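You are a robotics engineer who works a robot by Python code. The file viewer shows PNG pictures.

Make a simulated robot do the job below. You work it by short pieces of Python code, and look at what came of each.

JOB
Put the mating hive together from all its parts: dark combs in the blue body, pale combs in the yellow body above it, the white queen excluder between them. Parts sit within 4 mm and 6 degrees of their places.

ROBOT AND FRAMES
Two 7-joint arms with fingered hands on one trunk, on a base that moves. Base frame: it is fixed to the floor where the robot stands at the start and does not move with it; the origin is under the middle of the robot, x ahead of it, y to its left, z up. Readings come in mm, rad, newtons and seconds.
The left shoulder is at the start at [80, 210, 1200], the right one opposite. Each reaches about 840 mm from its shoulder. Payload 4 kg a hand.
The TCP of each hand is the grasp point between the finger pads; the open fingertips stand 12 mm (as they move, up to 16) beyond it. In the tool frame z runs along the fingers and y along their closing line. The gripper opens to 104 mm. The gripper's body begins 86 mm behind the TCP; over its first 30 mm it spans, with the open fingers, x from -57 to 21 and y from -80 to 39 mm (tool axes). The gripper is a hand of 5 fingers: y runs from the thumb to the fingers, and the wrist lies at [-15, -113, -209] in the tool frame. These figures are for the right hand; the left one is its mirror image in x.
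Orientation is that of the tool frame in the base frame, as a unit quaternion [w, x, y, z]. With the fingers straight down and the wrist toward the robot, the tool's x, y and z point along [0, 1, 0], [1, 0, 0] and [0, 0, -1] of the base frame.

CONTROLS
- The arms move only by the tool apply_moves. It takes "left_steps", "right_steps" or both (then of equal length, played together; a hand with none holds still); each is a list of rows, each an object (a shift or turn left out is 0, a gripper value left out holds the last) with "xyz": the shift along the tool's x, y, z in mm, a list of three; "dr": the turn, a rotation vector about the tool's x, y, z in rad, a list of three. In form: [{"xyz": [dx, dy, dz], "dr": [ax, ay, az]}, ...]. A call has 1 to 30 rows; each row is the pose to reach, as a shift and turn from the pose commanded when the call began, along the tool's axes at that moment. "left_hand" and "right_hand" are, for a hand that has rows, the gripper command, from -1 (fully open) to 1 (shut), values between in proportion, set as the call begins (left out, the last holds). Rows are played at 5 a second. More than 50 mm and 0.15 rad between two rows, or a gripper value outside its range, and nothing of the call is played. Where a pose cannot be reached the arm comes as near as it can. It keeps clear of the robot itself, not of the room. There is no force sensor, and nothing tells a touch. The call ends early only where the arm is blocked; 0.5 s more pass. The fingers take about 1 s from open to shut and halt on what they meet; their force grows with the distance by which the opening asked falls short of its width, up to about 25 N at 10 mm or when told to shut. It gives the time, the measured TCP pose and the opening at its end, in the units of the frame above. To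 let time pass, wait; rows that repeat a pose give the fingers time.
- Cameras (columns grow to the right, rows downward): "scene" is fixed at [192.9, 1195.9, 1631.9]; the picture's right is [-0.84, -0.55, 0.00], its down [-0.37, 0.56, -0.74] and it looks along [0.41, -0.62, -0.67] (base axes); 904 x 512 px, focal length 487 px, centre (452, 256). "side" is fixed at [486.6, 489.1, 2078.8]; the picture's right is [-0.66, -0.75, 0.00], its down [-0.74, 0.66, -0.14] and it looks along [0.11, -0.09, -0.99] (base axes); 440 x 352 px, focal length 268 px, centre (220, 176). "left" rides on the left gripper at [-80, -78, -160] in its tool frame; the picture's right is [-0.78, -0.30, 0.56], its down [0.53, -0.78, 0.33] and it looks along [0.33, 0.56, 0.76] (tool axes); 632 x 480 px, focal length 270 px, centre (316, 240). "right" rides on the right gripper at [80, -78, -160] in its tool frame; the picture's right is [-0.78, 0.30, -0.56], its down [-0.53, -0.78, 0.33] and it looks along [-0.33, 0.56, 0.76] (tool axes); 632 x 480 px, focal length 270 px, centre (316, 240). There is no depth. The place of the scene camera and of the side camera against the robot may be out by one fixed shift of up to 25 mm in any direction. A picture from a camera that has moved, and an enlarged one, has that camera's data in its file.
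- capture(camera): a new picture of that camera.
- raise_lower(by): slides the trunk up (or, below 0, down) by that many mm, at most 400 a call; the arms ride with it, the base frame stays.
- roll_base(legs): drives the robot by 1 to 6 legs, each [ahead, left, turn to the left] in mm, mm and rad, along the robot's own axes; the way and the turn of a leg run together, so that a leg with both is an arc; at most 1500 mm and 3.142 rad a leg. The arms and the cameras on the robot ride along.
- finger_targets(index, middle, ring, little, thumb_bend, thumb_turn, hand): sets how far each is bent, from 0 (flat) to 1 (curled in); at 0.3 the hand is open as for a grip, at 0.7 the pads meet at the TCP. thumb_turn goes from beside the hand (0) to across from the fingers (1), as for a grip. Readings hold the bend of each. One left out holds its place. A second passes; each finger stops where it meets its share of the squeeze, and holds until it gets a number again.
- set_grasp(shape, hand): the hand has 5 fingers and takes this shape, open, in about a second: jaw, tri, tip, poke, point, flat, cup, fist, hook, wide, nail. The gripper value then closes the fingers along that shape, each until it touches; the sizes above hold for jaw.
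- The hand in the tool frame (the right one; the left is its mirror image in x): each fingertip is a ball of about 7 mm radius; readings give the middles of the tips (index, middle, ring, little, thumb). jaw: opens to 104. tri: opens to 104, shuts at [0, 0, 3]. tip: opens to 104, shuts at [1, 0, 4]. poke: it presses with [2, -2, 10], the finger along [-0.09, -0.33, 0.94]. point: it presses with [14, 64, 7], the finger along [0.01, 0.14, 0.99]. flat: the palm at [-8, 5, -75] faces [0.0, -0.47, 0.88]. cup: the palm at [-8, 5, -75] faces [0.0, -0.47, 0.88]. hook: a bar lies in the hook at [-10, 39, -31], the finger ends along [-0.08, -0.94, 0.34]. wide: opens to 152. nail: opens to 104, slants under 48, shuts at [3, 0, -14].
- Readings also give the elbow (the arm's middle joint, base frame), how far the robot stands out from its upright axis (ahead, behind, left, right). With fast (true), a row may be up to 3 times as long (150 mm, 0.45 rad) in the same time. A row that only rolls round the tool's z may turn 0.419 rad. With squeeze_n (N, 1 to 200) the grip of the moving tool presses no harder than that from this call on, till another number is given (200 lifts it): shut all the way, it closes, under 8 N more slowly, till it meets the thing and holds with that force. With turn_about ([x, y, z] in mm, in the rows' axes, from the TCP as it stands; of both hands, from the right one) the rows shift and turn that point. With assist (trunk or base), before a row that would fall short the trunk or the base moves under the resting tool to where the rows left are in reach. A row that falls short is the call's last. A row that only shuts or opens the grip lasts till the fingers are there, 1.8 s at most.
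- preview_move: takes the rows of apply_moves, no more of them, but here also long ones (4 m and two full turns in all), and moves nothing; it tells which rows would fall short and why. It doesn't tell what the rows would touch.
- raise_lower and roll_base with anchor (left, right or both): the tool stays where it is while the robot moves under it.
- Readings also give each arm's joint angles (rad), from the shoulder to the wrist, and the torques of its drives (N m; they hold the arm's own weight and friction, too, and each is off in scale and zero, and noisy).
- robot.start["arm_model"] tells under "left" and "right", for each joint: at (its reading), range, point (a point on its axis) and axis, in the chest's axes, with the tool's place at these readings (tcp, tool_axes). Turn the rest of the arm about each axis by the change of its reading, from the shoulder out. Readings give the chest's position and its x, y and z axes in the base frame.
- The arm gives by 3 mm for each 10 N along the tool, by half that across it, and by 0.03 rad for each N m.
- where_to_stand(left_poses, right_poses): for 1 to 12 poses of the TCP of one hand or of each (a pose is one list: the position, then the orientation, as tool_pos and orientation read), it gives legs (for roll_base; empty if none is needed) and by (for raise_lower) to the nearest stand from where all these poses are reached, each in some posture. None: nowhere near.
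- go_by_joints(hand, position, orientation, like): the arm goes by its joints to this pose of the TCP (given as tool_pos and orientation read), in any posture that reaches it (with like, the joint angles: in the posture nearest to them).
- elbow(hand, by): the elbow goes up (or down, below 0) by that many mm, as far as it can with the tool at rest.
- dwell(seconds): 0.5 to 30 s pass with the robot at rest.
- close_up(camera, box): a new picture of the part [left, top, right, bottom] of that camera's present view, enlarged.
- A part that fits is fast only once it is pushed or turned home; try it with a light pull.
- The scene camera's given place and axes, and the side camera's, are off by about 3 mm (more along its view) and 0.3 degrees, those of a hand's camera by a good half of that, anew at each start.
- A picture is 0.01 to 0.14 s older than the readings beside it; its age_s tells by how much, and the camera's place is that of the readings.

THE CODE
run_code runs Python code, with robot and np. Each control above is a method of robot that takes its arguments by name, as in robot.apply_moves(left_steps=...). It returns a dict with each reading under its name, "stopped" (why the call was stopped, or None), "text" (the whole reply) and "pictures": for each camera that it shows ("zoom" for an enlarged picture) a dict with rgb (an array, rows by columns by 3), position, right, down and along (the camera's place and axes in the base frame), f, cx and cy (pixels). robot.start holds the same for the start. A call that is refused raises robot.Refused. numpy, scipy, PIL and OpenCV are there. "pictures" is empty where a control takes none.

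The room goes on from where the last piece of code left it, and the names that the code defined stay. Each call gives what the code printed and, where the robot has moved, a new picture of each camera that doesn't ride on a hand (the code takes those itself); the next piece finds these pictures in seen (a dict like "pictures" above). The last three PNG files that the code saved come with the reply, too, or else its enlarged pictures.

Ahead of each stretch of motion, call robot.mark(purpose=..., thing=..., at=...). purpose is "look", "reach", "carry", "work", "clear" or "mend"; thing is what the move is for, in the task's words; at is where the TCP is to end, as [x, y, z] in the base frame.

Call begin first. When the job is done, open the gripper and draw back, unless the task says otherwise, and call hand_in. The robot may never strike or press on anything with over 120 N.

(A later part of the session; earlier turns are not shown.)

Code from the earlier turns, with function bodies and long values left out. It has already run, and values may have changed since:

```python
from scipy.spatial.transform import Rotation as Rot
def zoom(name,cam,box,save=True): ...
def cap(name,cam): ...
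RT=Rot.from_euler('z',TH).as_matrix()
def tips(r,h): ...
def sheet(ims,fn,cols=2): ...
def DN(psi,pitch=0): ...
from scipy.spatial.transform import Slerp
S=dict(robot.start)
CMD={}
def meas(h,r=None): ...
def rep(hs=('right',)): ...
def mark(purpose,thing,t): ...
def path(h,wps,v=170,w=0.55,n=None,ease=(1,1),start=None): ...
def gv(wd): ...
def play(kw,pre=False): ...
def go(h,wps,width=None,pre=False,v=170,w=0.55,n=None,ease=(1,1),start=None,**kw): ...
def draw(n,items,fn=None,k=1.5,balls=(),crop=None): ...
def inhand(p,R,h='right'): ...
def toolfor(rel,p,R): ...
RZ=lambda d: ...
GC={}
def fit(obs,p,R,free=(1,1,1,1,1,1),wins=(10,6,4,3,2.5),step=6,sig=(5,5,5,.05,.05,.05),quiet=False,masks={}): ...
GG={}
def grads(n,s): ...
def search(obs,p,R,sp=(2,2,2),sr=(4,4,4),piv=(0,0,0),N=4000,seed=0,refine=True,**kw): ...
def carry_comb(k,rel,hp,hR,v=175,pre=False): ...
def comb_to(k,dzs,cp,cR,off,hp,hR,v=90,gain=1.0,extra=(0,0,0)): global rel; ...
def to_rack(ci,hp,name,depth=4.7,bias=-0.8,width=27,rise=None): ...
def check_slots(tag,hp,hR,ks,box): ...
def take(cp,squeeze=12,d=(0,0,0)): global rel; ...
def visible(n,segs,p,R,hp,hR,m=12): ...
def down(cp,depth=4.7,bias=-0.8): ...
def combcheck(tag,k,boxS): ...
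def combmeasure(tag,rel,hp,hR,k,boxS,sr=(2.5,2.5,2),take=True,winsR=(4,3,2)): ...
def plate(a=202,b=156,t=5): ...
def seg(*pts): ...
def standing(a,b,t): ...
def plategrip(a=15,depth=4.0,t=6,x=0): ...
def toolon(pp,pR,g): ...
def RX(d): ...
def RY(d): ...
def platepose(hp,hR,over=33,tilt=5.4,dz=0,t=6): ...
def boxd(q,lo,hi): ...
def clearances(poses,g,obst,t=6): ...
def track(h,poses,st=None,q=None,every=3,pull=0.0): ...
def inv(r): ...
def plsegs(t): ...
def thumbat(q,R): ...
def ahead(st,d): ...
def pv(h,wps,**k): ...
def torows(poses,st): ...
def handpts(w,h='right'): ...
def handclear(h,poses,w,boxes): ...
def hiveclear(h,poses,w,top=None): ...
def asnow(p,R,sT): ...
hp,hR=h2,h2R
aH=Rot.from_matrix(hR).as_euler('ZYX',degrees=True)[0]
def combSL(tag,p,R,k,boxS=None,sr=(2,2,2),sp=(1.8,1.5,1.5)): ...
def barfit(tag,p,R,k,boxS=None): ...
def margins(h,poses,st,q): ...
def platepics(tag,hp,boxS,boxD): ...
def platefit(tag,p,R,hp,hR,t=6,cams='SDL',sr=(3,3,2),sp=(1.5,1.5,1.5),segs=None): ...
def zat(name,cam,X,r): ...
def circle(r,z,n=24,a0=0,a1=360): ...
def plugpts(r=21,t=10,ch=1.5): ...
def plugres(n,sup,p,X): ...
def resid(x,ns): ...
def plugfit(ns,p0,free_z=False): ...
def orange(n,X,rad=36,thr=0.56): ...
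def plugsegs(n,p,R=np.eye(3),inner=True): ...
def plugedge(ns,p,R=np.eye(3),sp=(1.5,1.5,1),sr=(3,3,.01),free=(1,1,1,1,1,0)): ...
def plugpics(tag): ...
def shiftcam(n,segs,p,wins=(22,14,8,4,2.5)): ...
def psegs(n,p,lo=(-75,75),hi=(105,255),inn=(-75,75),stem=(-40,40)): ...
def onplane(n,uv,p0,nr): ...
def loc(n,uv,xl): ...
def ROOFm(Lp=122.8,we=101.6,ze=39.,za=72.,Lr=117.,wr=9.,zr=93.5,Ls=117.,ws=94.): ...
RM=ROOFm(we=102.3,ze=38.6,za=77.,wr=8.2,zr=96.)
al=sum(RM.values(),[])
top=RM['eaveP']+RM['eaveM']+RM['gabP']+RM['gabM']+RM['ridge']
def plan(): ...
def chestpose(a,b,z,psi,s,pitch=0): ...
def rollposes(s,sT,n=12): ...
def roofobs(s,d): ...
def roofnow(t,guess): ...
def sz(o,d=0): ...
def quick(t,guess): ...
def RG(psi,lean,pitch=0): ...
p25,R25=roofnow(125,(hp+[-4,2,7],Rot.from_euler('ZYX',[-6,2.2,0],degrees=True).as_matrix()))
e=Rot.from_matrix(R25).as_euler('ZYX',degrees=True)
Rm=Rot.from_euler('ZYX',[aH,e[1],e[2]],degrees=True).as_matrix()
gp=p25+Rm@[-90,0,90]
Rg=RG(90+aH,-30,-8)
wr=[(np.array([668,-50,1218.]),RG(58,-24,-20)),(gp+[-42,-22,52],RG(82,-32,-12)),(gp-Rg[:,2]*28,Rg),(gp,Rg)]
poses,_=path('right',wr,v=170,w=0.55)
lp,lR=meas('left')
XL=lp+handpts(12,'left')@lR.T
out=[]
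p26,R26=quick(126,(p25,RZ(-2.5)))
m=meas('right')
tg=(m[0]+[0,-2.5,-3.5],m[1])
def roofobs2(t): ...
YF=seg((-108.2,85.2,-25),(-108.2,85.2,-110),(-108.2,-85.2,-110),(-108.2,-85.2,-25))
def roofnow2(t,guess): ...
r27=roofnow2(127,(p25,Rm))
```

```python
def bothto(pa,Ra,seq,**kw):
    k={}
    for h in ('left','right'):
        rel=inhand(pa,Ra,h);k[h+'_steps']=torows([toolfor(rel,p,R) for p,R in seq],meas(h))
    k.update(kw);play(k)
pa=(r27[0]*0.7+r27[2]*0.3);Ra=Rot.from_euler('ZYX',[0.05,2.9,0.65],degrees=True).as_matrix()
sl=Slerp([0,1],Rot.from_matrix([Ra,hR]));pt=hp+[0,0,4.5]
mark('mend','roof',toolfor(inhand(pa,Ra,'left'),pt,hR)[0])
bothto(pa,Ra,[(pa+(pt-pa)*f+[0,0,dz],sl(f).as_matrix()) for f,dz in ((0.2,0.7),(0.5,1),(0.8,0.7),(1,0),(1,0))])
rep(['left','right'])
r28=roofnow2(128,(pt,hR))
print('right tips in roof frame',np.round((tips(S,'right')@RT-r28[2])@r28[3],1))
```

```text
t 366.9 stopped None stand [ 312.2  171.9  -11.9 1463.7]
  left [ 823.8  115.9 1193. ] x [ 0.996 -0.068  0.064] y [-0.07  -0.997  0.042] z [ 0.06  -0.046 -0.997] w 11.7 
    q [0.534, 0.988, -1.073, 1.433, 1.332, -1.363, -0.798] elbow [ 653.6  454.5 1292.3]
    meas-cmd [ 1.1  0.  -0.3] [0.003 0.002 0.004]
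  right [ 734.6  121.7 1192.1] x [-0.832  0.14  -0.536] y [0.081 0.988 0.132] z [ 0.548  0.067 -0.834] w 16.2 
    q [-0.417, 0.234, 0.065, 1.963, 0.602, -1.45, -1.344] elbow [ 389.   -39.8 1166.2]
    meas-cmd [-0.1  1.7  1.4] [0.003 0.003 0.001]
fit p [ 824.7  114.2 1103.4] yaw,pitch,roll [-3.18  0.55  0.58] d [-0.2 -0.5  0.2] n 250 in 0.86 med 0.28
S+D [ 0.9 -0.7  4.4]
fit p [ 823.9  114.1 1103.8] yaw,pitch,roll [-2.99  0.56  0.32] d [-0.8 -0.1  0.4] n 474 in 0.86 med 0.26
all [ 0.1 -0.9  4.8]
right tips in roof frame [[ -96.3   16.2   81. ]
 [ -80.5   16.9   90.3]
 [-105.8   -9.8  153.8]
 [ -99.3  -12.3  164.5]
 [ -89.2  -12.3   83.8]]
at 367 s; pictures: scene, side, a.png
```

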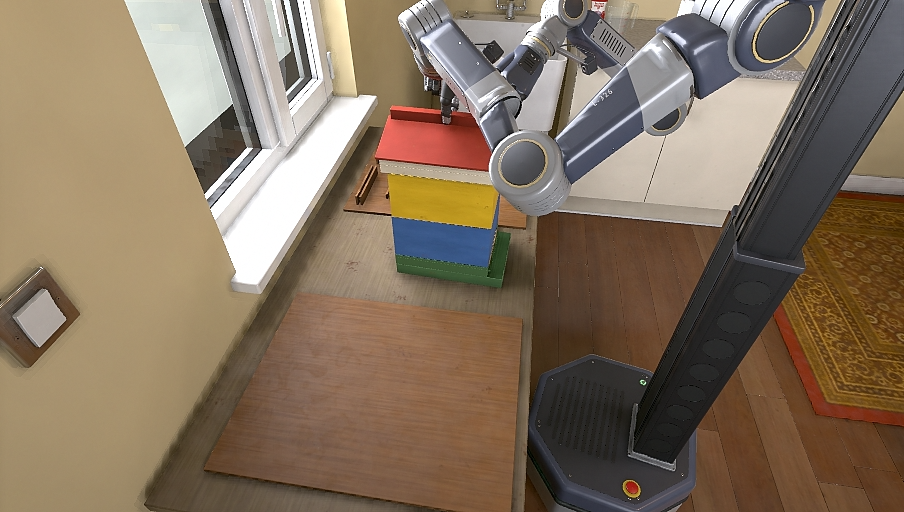

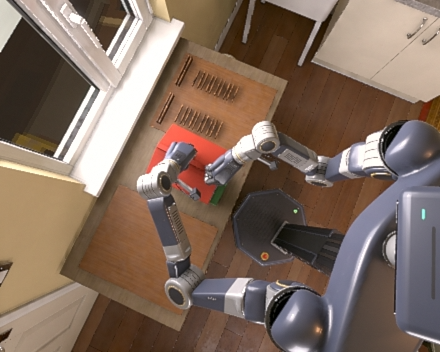

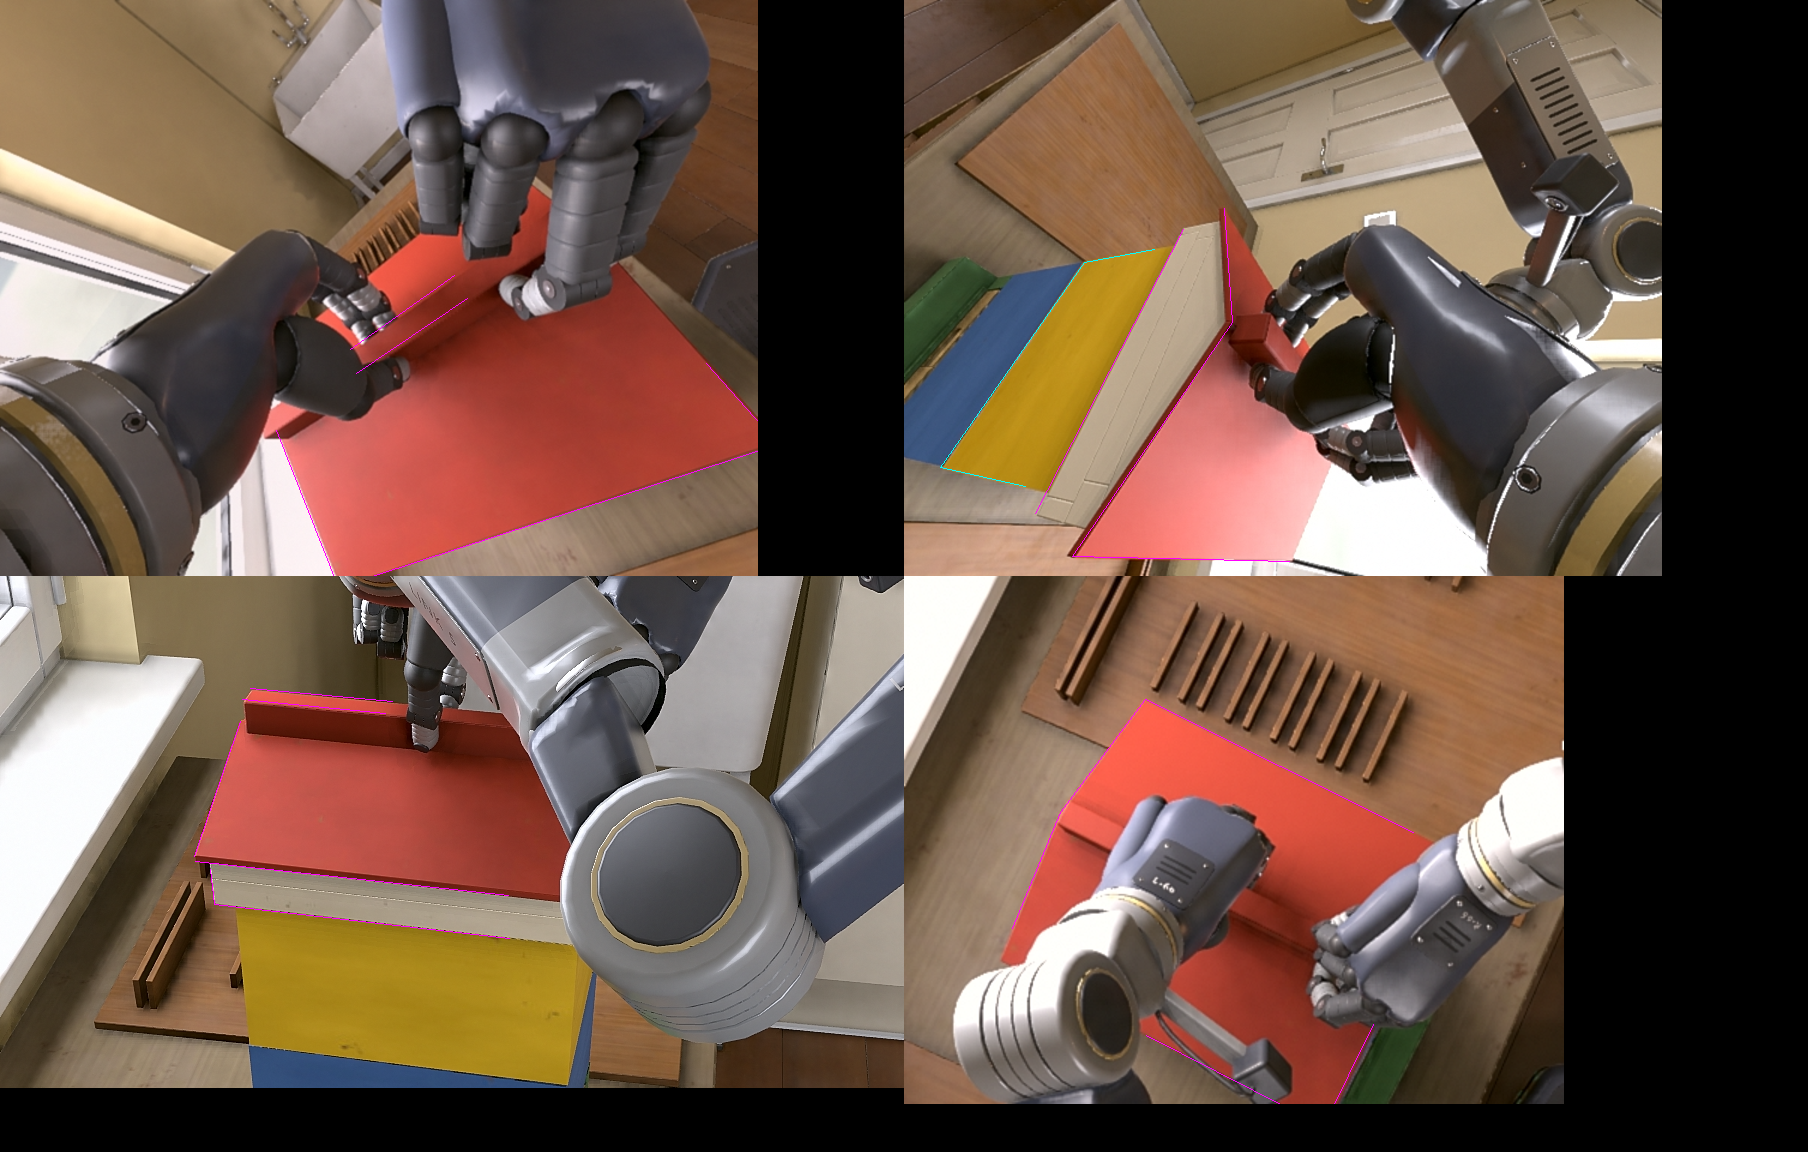

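```python
pa=hp+hR@[0.6,-0.8,4.5];Ra=Rot.from_euler('ZYX',[-3.05,0.45,0.25],degrees=True).as_matrix()
mark('carry','roof',toolfor(inhand(pa,Ra,'left'),hp+[0,0,-19],hR)[0])
bothto(pa,Ra,[(hp+[0,0,z],hR) for z in (3,0,-3.5,-7)])
rep(['left','right'])
r29=roofnow2(129,(hp+[0,0,-5],hR))
```

```text
t 368.2 stopped None stand [ 312.2  171.9  -11.9 1463.7]
  left [ 821.8  117.1 1181.5] x [ 0.996 -0.057  0.07 ] y [-0.061 -0.997  0.05 ] z [ 0.067 -0.054 -0.996] w 10.8 
    q [0.555, 0.953, -1.086, 1.449, 1.307, -1.34, -0.81] elbow [ 643.   457.3 1281.3]
    meas-cmd [ 0.4  0.1 -0.3] [-0.     0.003  0.005]
  right [ 732.2  121.7 1178.2] x [-0.83   0.13  -0.542] y [0.072 0.989 0.128] z [ 0.553  0.068 -0.831] w 16.2 
    q [-0.417, 0.201, 0.061, 1.951, 0.607, -1.412, -1.382] elbow [ 378.1  -42.3 1166. ]
    meas-cmd [-1.1  1.3 -0.3] [0.003 0.005 0.001]
fit p [ 824.   116.4 1092.9] yaw,pitch,roll [-2.36 -0.11  0.62] d [ 0.  -0.4 -0.4] n 235 in 0.94 med 0.26
S+D [ 0.1  1.4 -6.2]
fit p [ 822.9  116.2 1092.9] yaw,pitch,roll [-2.09 -0.39  0.46] d [-1.1 -0.2  0. ] n 456 in 0.92 med 0.37
all [-0.9  1.1 -6.1]
at 368 s; pictures: scene, side, a.png
```

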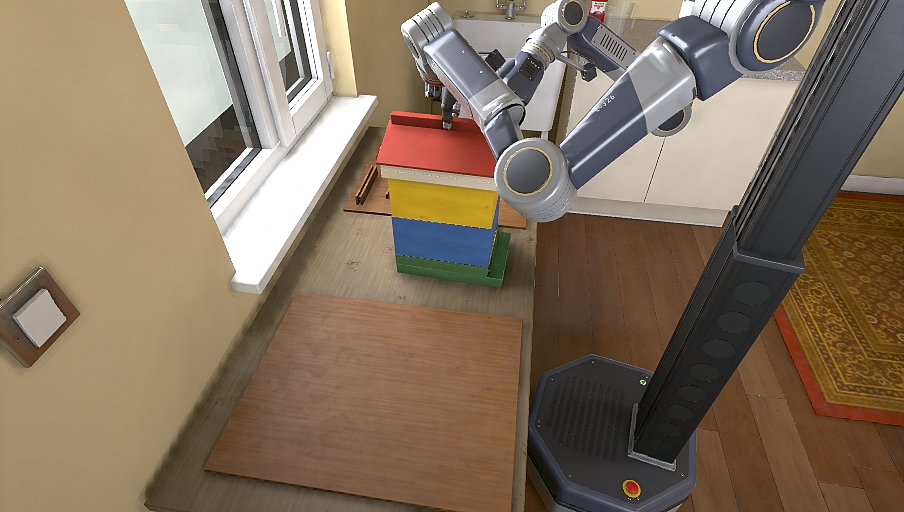

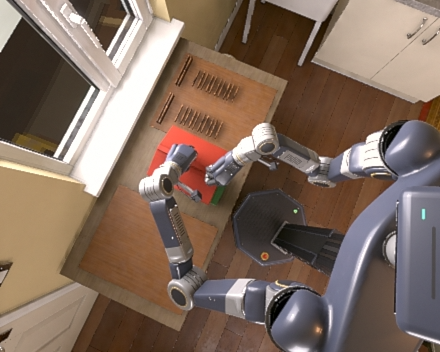

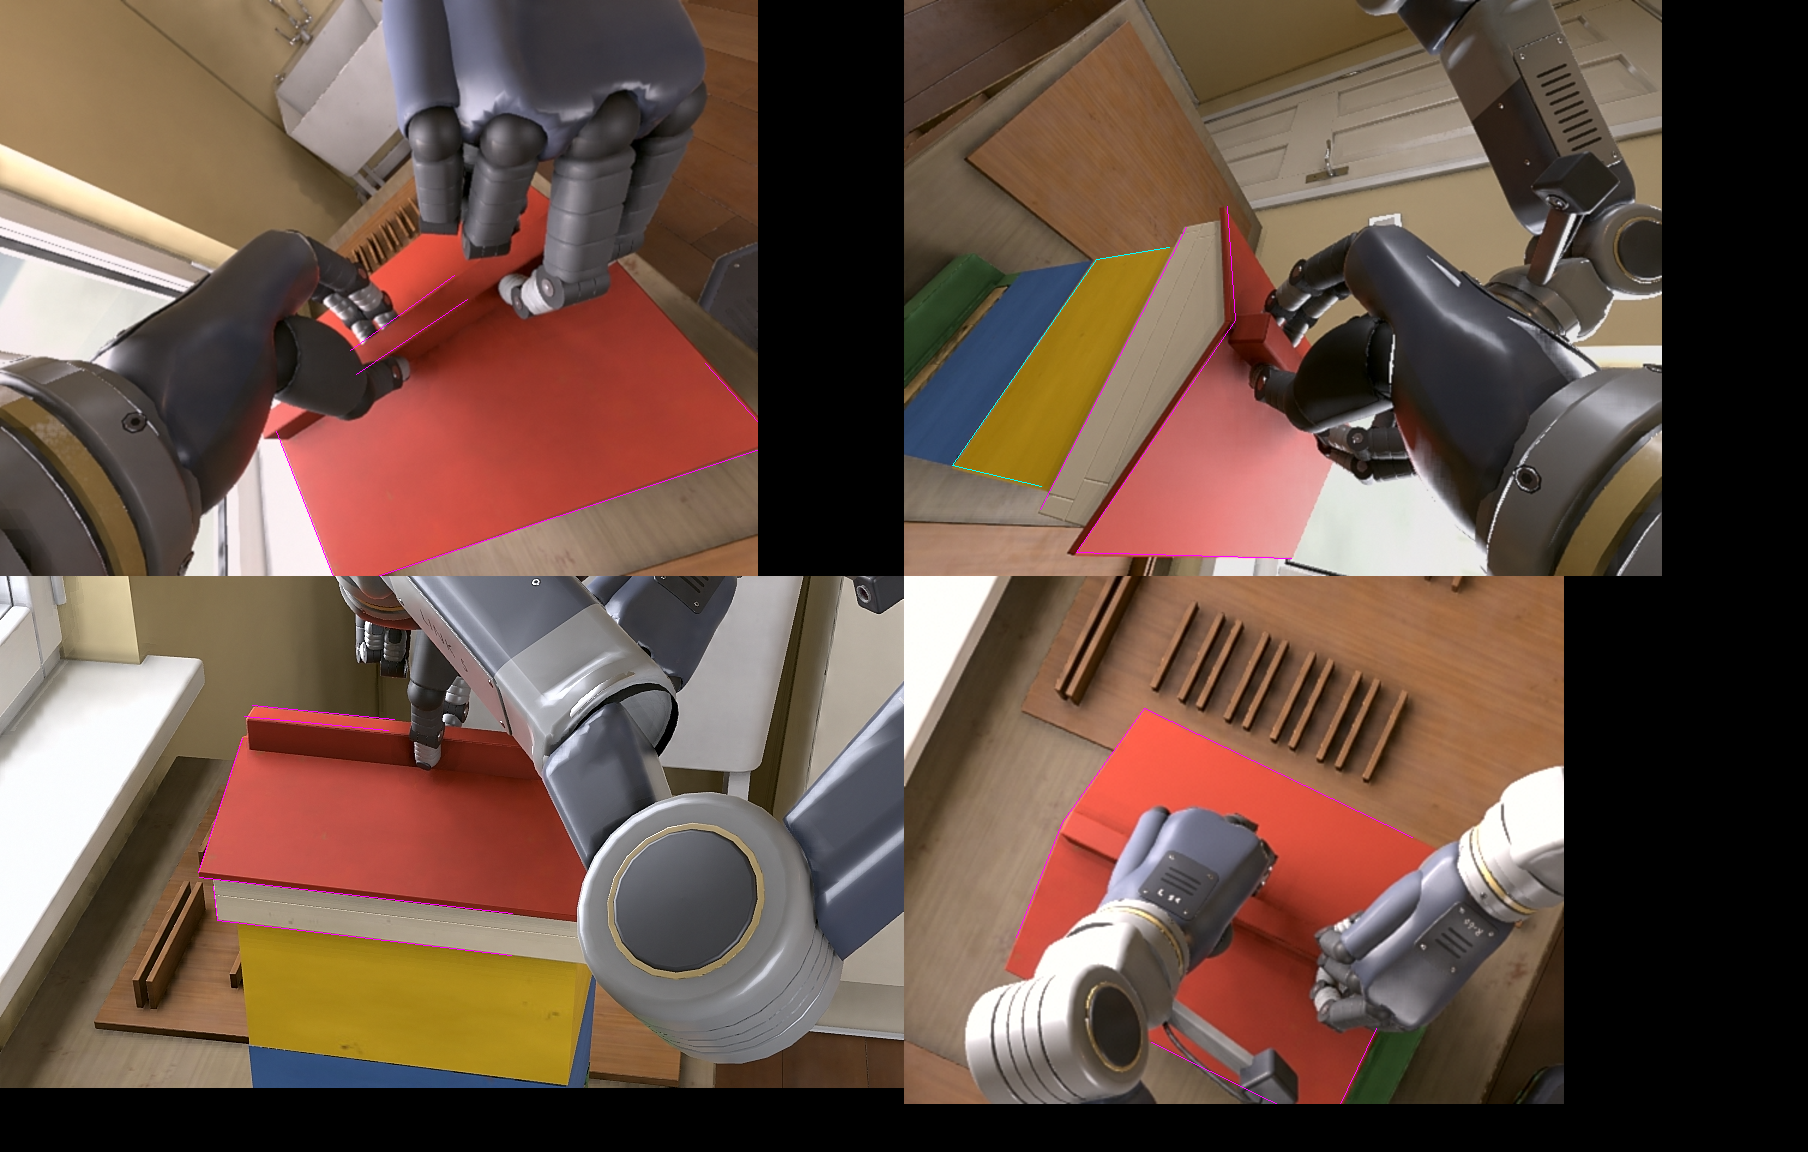

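```python
pa=hp+hR@[-0.2,1.0,-6.2]
bothto(pa,hR,[(hp+hR@[0,0.2,z],hR) for z in (-10,-14.5,-18.5,-21)])
rep(['left','right']);print(np.round(S['left_joint torques'],2))
r30=roofnow2(130,(hp+[0,0,-18],hR))
```

```text
t 369.5 stopped None stand [ 312.2  171.9  -11.9 1464.9]
  left [ 822.3  116.1 1169.3] x [ 0.996 -0.057  0.072] y [-0.061 -0.997  0.052] z [ 0.068 -0.056 -0.996] w 10.8 
    q [0.553, 0.927, -1.094, 1.429, 1.292, -1.319, -0.834] elbow [ 641.2  459.2 1276. ]
    meas-cmd [ 0.7 -0.1  2.3] [-0.002  0.002  0.005]
  right [ 732.2  118.5 1165.3] x [-0.827  0.132 -0.547] y [0.072 0.989 0.13 ] z [ 0.558  0.068 -0.827] w 16.1 
    q [-0.414, 0.169, 0.061, 1.929, 0.616, -1.367, -1.415] elbow [ 374.4  -42.8 1163.8]
    meas-cmd [-1.4 -1.   1.6] [ 0.004 -0.002 -0.001]
[-1.32 10.3   3.58  2.87  0.36  0.58 -0.07]
fit p [ 823.8  114.7 1079.4] yaw,pitch,roll [-2.43  0.34  0.43] d [ 0.2 -0.3  0.8] n 240 in 0.94 med 0.32
S+D [  0.   -0.3 -19.7]
fit p [ 823.7  114.3 1079.3] yaw,pitch,roll [-2.18  0.27  0.35] d [-0.1 -0.4 -0. ] n 470 in 0.84 med 0.36
all [ -0.1  -0.7 -19.7]
at 369 s; pictures: scene, side, a.png
```

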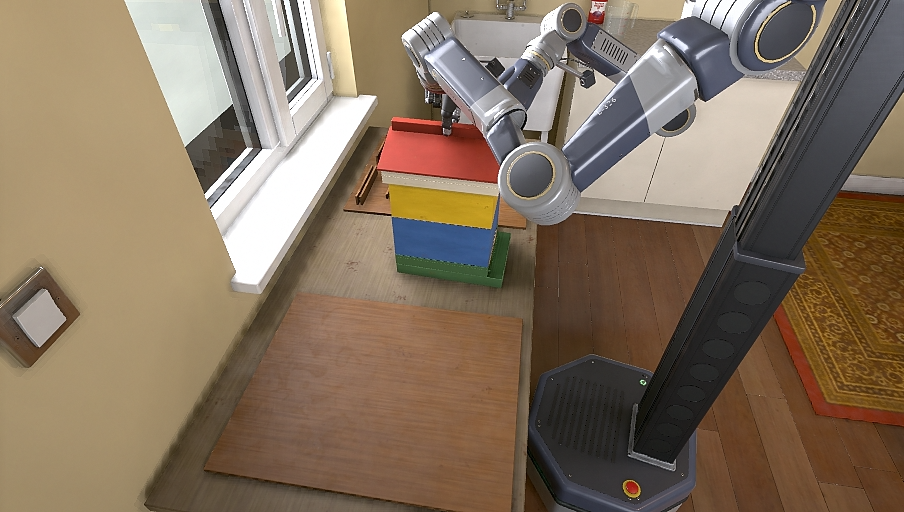

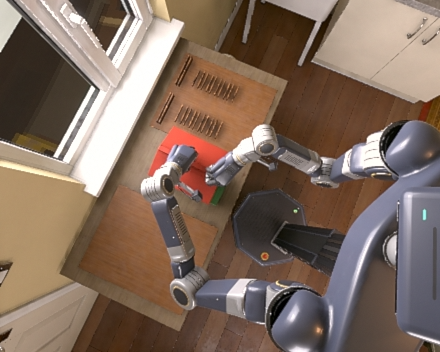

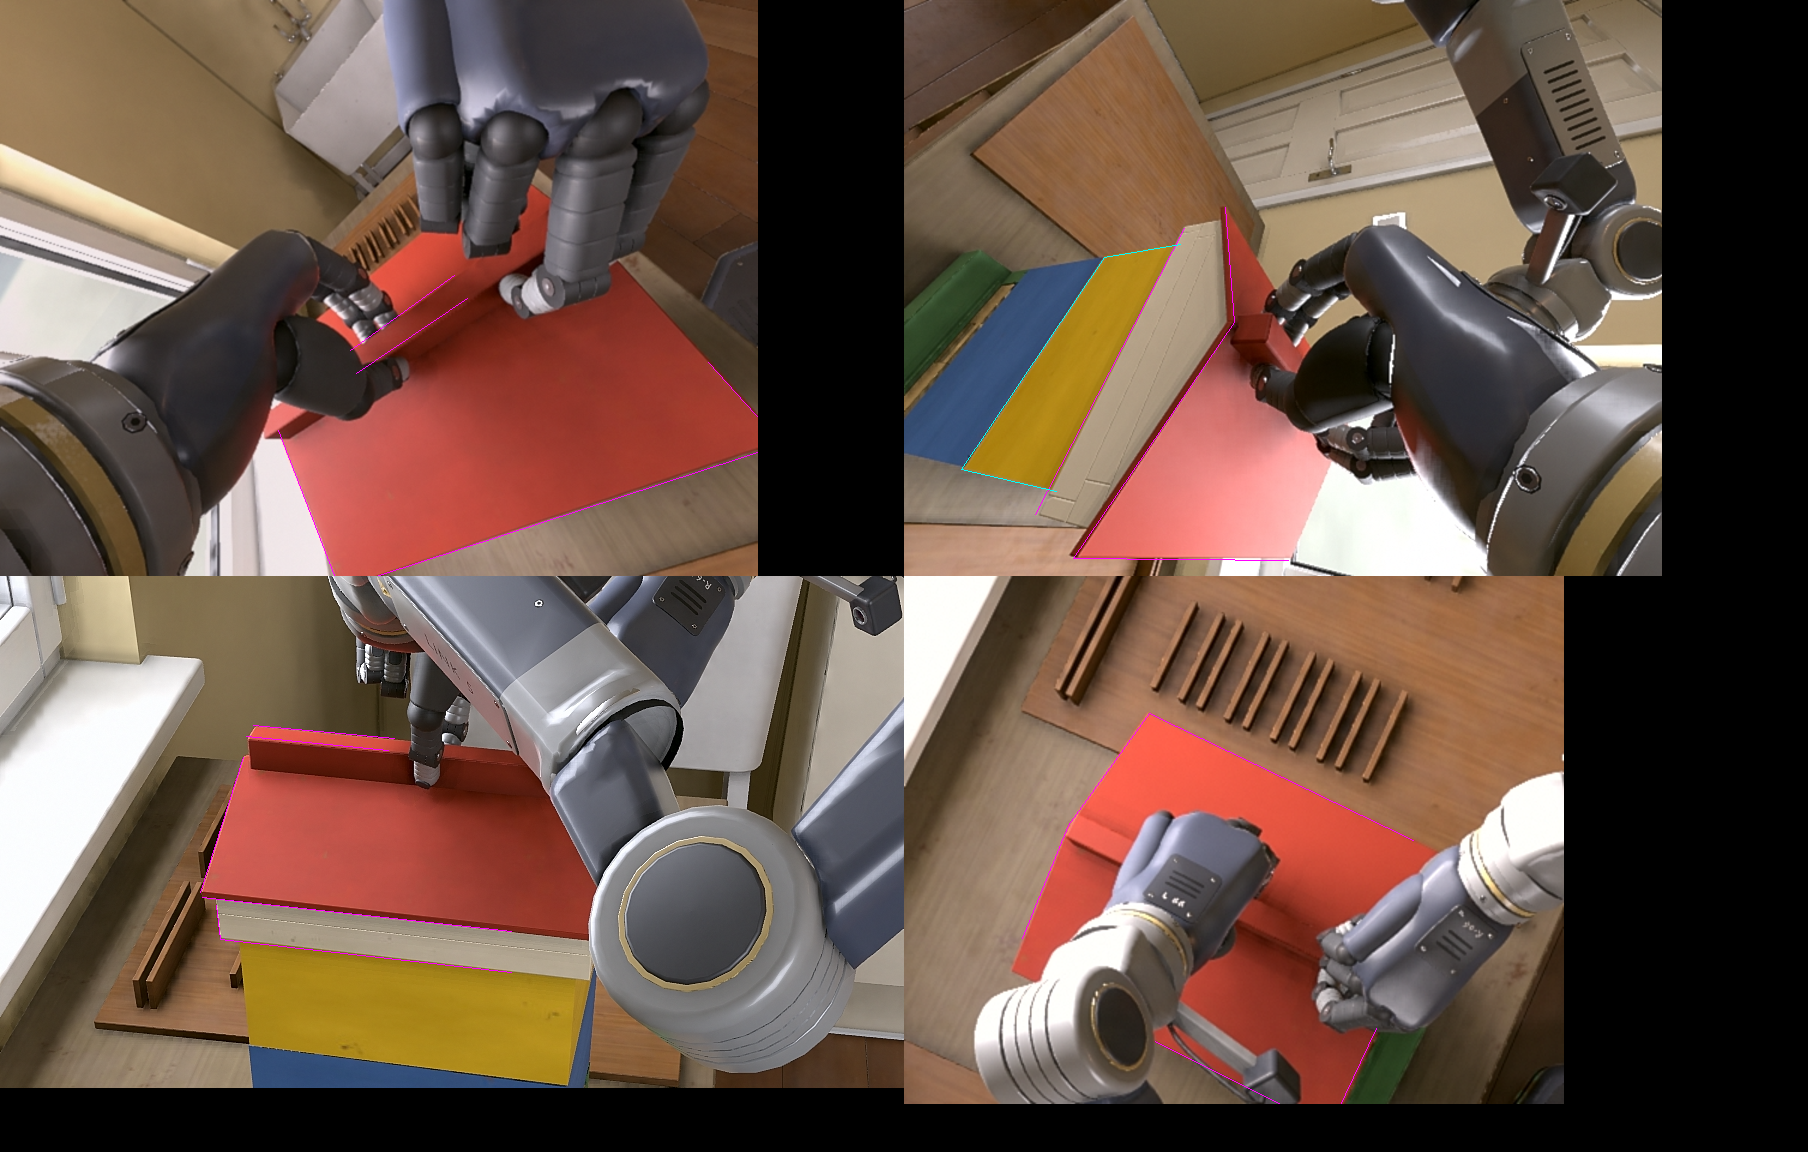

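```python
for h in CMD: CMD[h]=meas(h)
ml,mr=meas('left'),meas('right')
wl=[(ml[0]+[0,3,48],ml[1]),(np.array([790,200,1238.]),DN(-84,-8)),(np.array([690,380,1215.]),DN(-60,-14))]
wr=[(mr[0]-mr[1][:,2]*45,mr[1]),(np.array([672,40,1222.]),RG(70,-28,-15)),(np.array([655,-130,1190.]),RG(38,-8,-22))]
n=14
pl_,sl_=path('left',wl,n=n);pr_,sr_=path('right',wr,n=n)
rpose=hp+[0,0,-19];out=[]
for (a,A),(b,Bm) in zip(pl_,pr_):
    row=[]
    Xs=[a+handpts(56,'left')@A.T,b+handpts(56,'right')@Bm.T]
    for X in Xs:
        Y=(X-rpose)@hR
        dx=np.maximum(np.abs(Y[:,0])-123,0);dy=np.maximum(np.abs(Y[:,1])-102,0);dz=np.maximum((Y[:,2]-(77-0.375*np.minimum(np.abs(Y[:,1]),102)))*0.94,0)
        row+=[int(np.sqrt(dx**2+dy**2+dz**2).min()-9),int(boxd(Y,[-117,-8,70],[117,8,96]).min()-8)]
    out.append(row+[int(np.linalg.norm(Xs[0][:,None]-Xs[1][None],axis=2).min())])
print(out)
track('left',pl_,every=4);track('right',pr_,every=4)
kw={'left_steps':torows([ml]*3+pl_,ml),'right_steps':torows([mr]*3+pr_,mr),'left_hand':gv(60),'right_hand':gv(60)}
play(kw,pre=True)
```

```text
[[23, 18, 15, 18, 72], [50, 32, 36, 23, 85], [61, 42, 47, 28, 91], [65, 49, 48, 35, 81], [78, 58, 60, 44, 91], [88, 71, 72, 58, 112], [97, 86, 81, 74, 145], [104, 105, 90, 94, 185], [107, 126, 92, 115, 230], [113, 147, 97, 137, 276], [122, 169, 106, 160, 325], [133, 190, 119, 183, 375], [142, 205, 130, 200, 412], [147, 212, 136, 208, 430]]
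0 [ 822.  116. 1183.] [0.55, 0.95, -1.08, 1.44, 1.31, -1.34, -0.81] m 0.67 e 0.0 [ 649.  457. 1283.]
4 [ 797.  185. 1237.] [0.8, 0.91, -1.01, 1.68, 1.39, -1.48, -0.68] m 0.53 e 0.0 [ 614.  502. 1274.]
8 [ 748.  284. 1236.] [1.26, 0.68, -1.02, 1.97, 1.37, -1.62, -0.69] m 0.39 e 0.0 [ 507.  525. 1226.]
12 [ 695.  372. 1218.] [1.76, 0.42, -1.02, 2.09, 1.36, -1.83, -0.88] m 0.11 e 0.0 [ 417.  474. 1188.]
13 [ 690.  380. 1215.] [1.79, 0.39, -1.01, 2.09, 1.35, -1.86, -0.9] m 0.07 e 0.0 [ 413.  465. 1184.]
0 [ 726.  118. 1176.] [-0.42, 0.16, 0.06, 1.97, 0.61, -1.39, -1.39] m 0.6 e 0.0 [ 372.  -44. 1166.]
4 [ 678.   65. 1220.] [-0.33, 0.05, 0.16, 2.25, 0.68, -1.52, -1.21] m 0.32 e 0.0 [ 339.  -48. 1164.]
8 [ 661.  -29. 1217.] [-0.11, -0.01, 0.38, 2.27, 0.91, -1.62, -1.17] m 0.3 e 0.0 [ 323.  -41. 1165.]
12 [ 655. -122. 1193.] [0.08, 0.05, 0.56, 2.1, 1.0, -1.73, -1.16] m 0.27 e 0.0 [ 347.  -41. 1164.]
13 [ 655. -130. 1190.] [0.09, 0.07, 0.57, 2.08, 1.0, -1.74, -1.17] m 0.27 e 0.0 [ 350.  -41. 1164.]
every row is in reach
left fingertips at the last pose, as now bent (base frame): [[479.0, 617.0, 1213.0], [489.0, 631.0, 1213.0], [470.0, 664.0, 1277.0], [475.0, 675.0, 1281.0], [462.0, 639.0, 1207.0]]
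right fingertips at the last pose, as now bent (base frame): [[648.0, 170.0, 1190.0], [665.0, 163.0, 1192.0], [650.0, 121.0, 1251.0], [657.0, 113.0, 1257.0], [645.0, 142.0, 1182.0]]
at 369 s; pictures: scene, side
```

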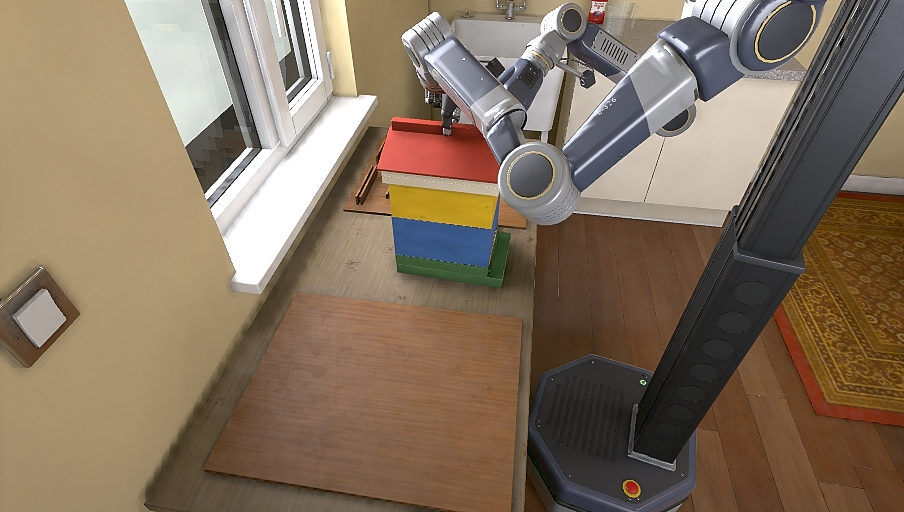

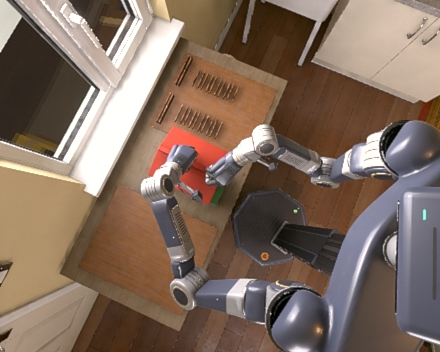

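```python
wl=[(ml[0]+[0,3,48],ml[1]),(np.array([795,200,1238.]),DN(-82,-8)),(np.array([725,375,1215.]),DN(-50,-12))]
pl_,sl_=path('left',wl,n=n)
track('left',pl_,every=6)
mark('clear','roof',wl[-1][0])
play({'left_steps':torows([ml]*3+pl_,ml),'right_steps':torows([mr]*3+pr_,mr),'left_hand':-1.0,'right_hand':-1.0})
rep(['left','right'])
cap('L131','left');cap('R131','right');zoom('S131','scene',[330,100,570,300]);zoom('D131','side',[135,100,245,215]);zoom('Rz131','right',[20,30,350,290])
sheet([draw('L131',[],k=1.2),draw('Rz131',[],k=1.2),draw('S131',[],k=1),draw('D131',[],k=1.5)],'a.png')
```

```text
0 [ 822.  116. 1183.] [0.55, 0.94, -1.08, 1.44, 1.31, -1.34, -0.81] m 0.67 e 0.0 [ 649.  457. 1283.]
6 [ 785.  228. 1238.] [0.98, 0.82, -1.01, 1.82, 1.34, -1.51, -0.61] m 0.5 e 0.0 [ 572.  520. 1254.]
12 [ 729.  367. 1218.] [1.67, 0.45, -1.04, 2.11, 1.21, -1.7, -0.71] m 0.2 e 0.0 [ 428.  482. 1191.]
13 [ 725.  375. 1215.] [1.71, 0.42, -1.04, 2.11, 1.2, -1.71, -0.73] m 0.16 e 0.0 [ 422.  475. 1188.]
t 378.2 stopped None stand [ 312.2  171.9  -11.9 1465.5]
  left [ 725.5  374.6 1214.8] x [0.768 0.64  0.001] y [ 0.626 -0.752  0.208] z [ 0.134 -0.159 -0.978] w 96.1 
    q [1.693, 0.431, -1.031, 2.112, 1.206, -1.705, -0.721] elbow [ 421.8  477.9 1185.9]
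    meas-cmd [ 0.5 -0.4 -0.2] [ 0.001 -0.001 -0.004]
  right [ 655.8 -128.3 1189.9] x [-0.569  0.812 -0.131] y [0.729 0.572 0.376] z [ 0.38   0.118 -0.917] w 101.6 
    q [0.108, 0.07, 0.548, 2.082, 1.0, -1.735, -1.157] elbow [ 346.8  -40.8 1167. ]
    meas-cmd [ 0.8  1.7 -0.1] [-0.001 -0.003  0.001]
at 379 s; pictures: scene, side, a.png
```

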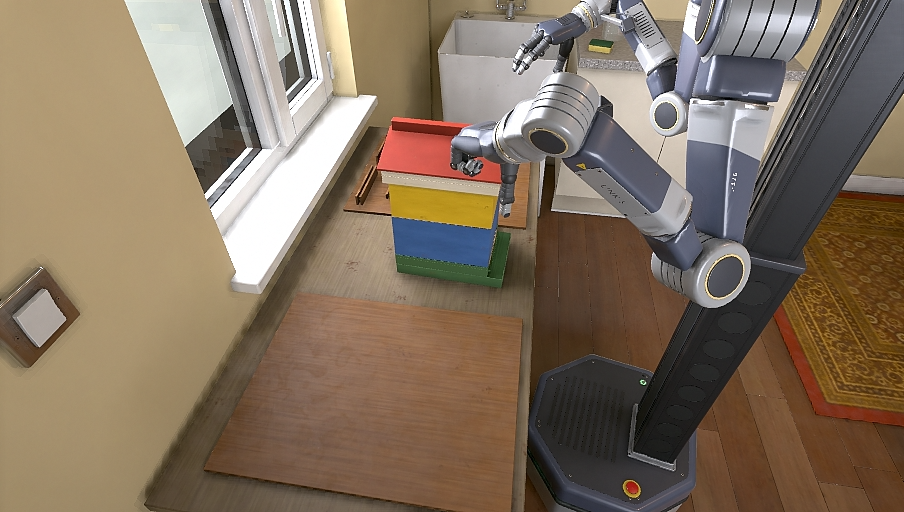

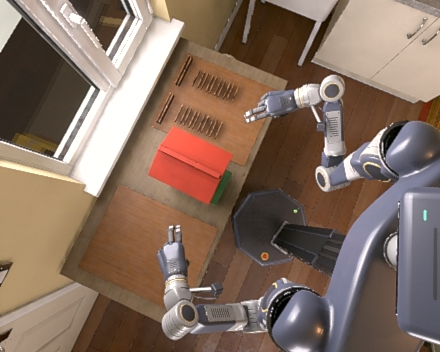

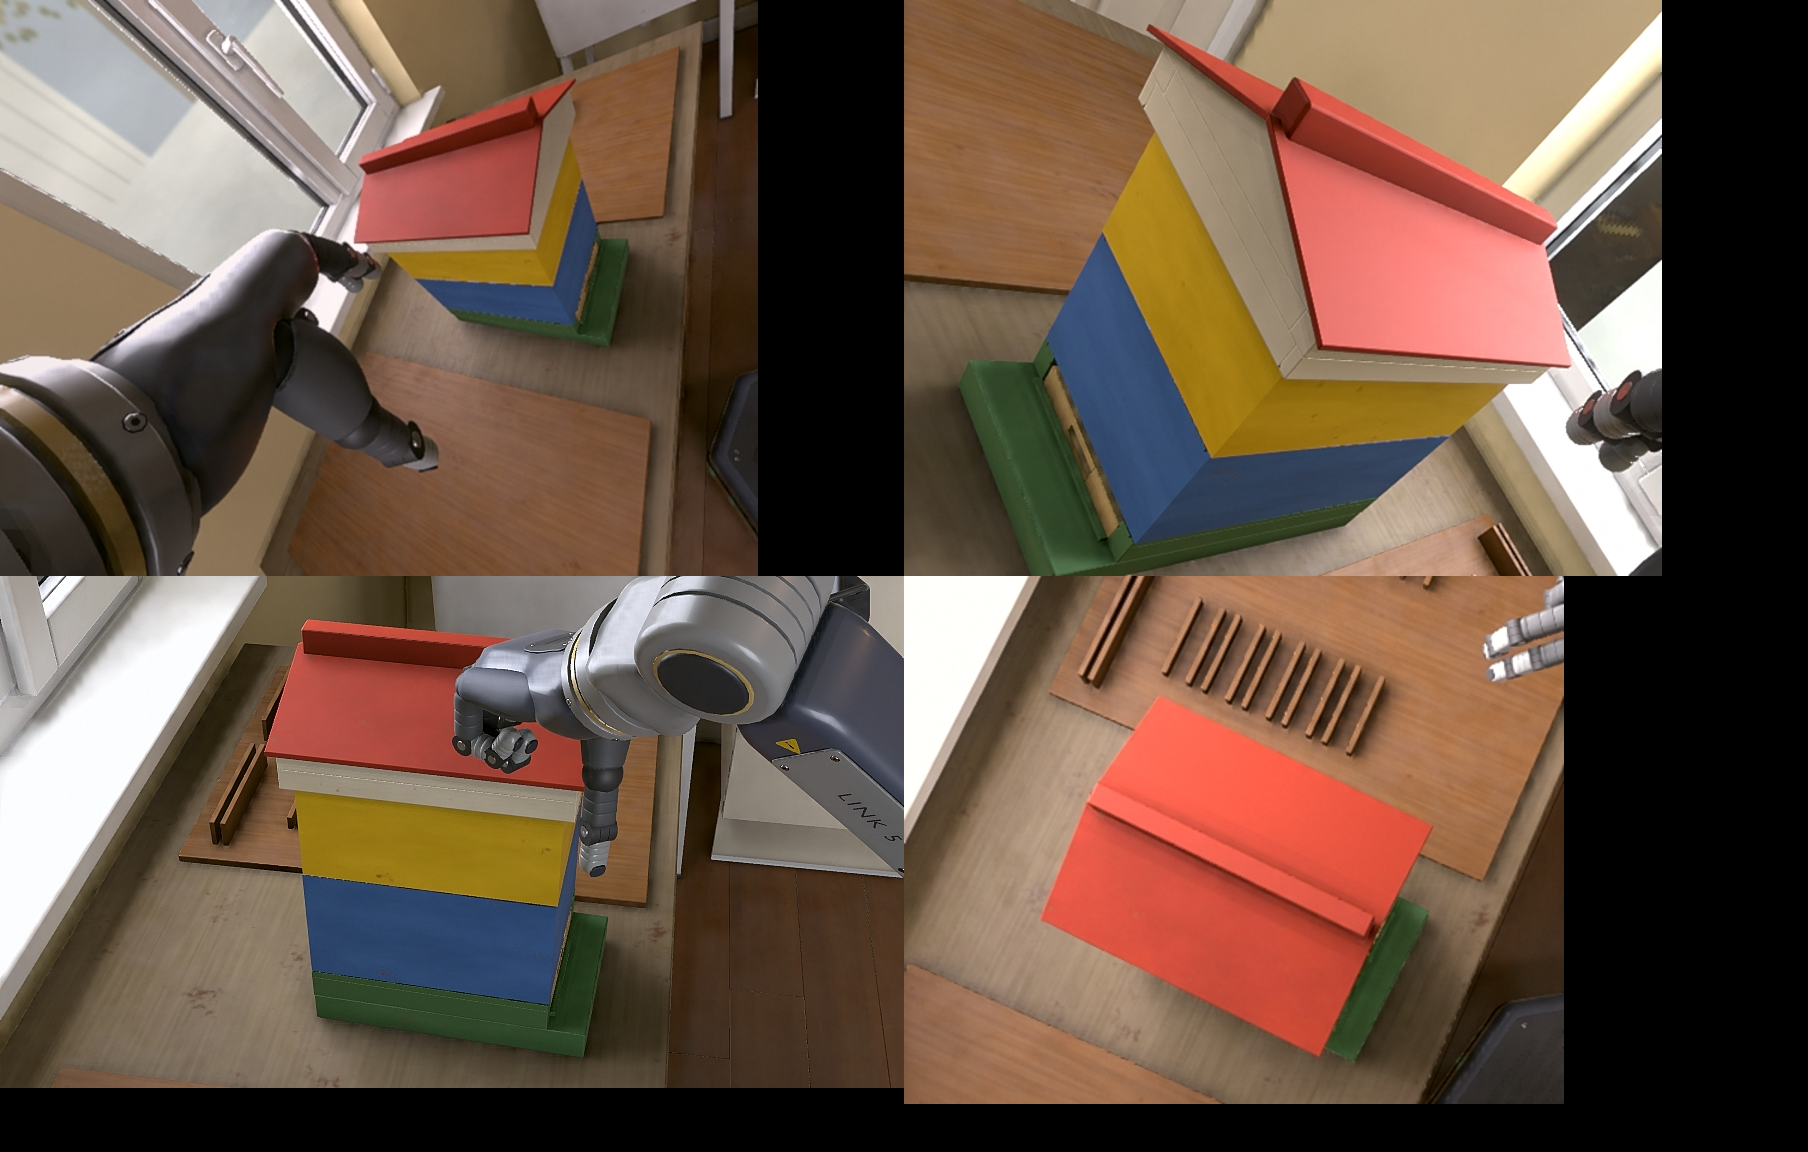

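```python
o={'S131':seg((-110,101,34.4),(122.8,101,34.4))+seg((122.8,102.3,38.6),(122.8,0,77))+seg((0,-8.2,96),(117,-8.2,96))+seg((117,8.2,96),(0,8.2,96))+seg((-110,94,0),(117,94,0),(117,94,25)),'D131':top}
a,b=fit(o,hp+[0,0,-19.5],hR,wins=(4,3,2));print('roof vs yellow rim',np.round((a-hp)@hR,1),'hive yaw',round(aH,2))
ys=seg((108.2,85.2,-25),(108.2,85.2,-110),(-108.2,85.2,-110),(-108.2,85.2,-25))
bs=seg((108.2,85.2,-115),(108.2,85.2,-220),(-108.2,85.2,-220),(-108.2,85.2,-115))
a2,b2=fit({'S131':ys,'Rz131':seg((-108.2,85.2,-35),(-108.2,85.2,-110),(-108.2,-85.2,-110),(108.2,-85.2,-110),(108.2,-85.2,-45))},hp,hR,free=(1,1,1,0,0,1),wins=(5,3,2));print('yellow',np.round(a2-hp,1))
zoom('Rf131','right',[40,160,180,300]);zoom('Df131','side',[130,40,295,172]);GG.clear();GC.clear()
sheet([draw('S131',[(o['S131'],a,b),(ys+bs,hp,hR)],k=1),draw('Rf131',[],k=1.2),draw('Df131',[],k=1.8)],'a.png')
```

```text
fit p [ 823.1  115.1 1080.5] yaw,pitch,roll [-2.28  0.21 -0.01] d [-0.7  0.1  1. ] n 361 in 0.9 med 0.22
roof vs yellow rim [ -0.7   0.1 -18.5] hive yaw -2.54
fit p [ 823.8  115.5 1099.8] yaw,pitch,roll [-2.27  0.    0.  ] d [-0.   0.6  0.7] n 158 in 0.87 med 0.25
yellow [-0.   0.6  0.7]
at 381 s; pictures: a.png
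```

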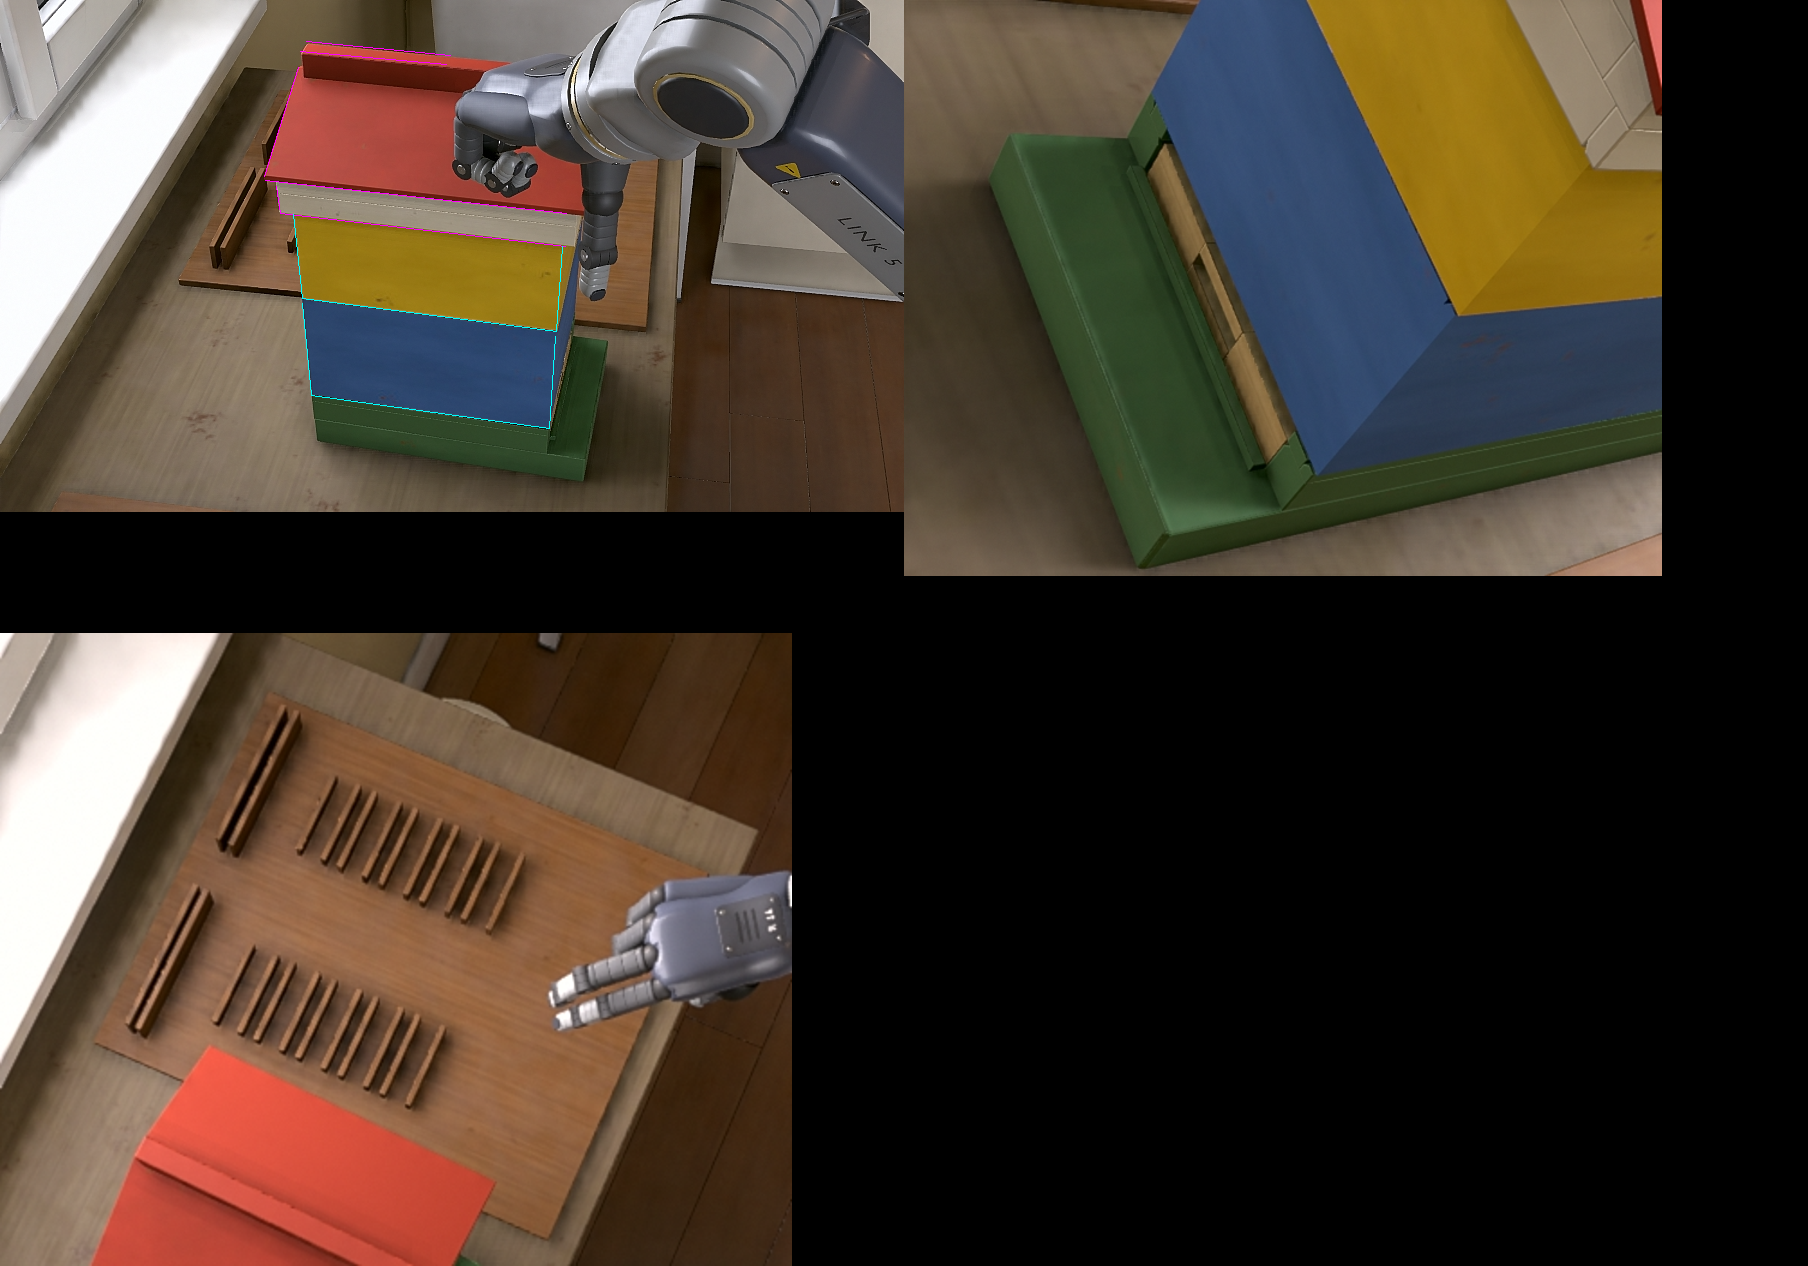

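Request:
hand_in()

```text
Handed in.
```

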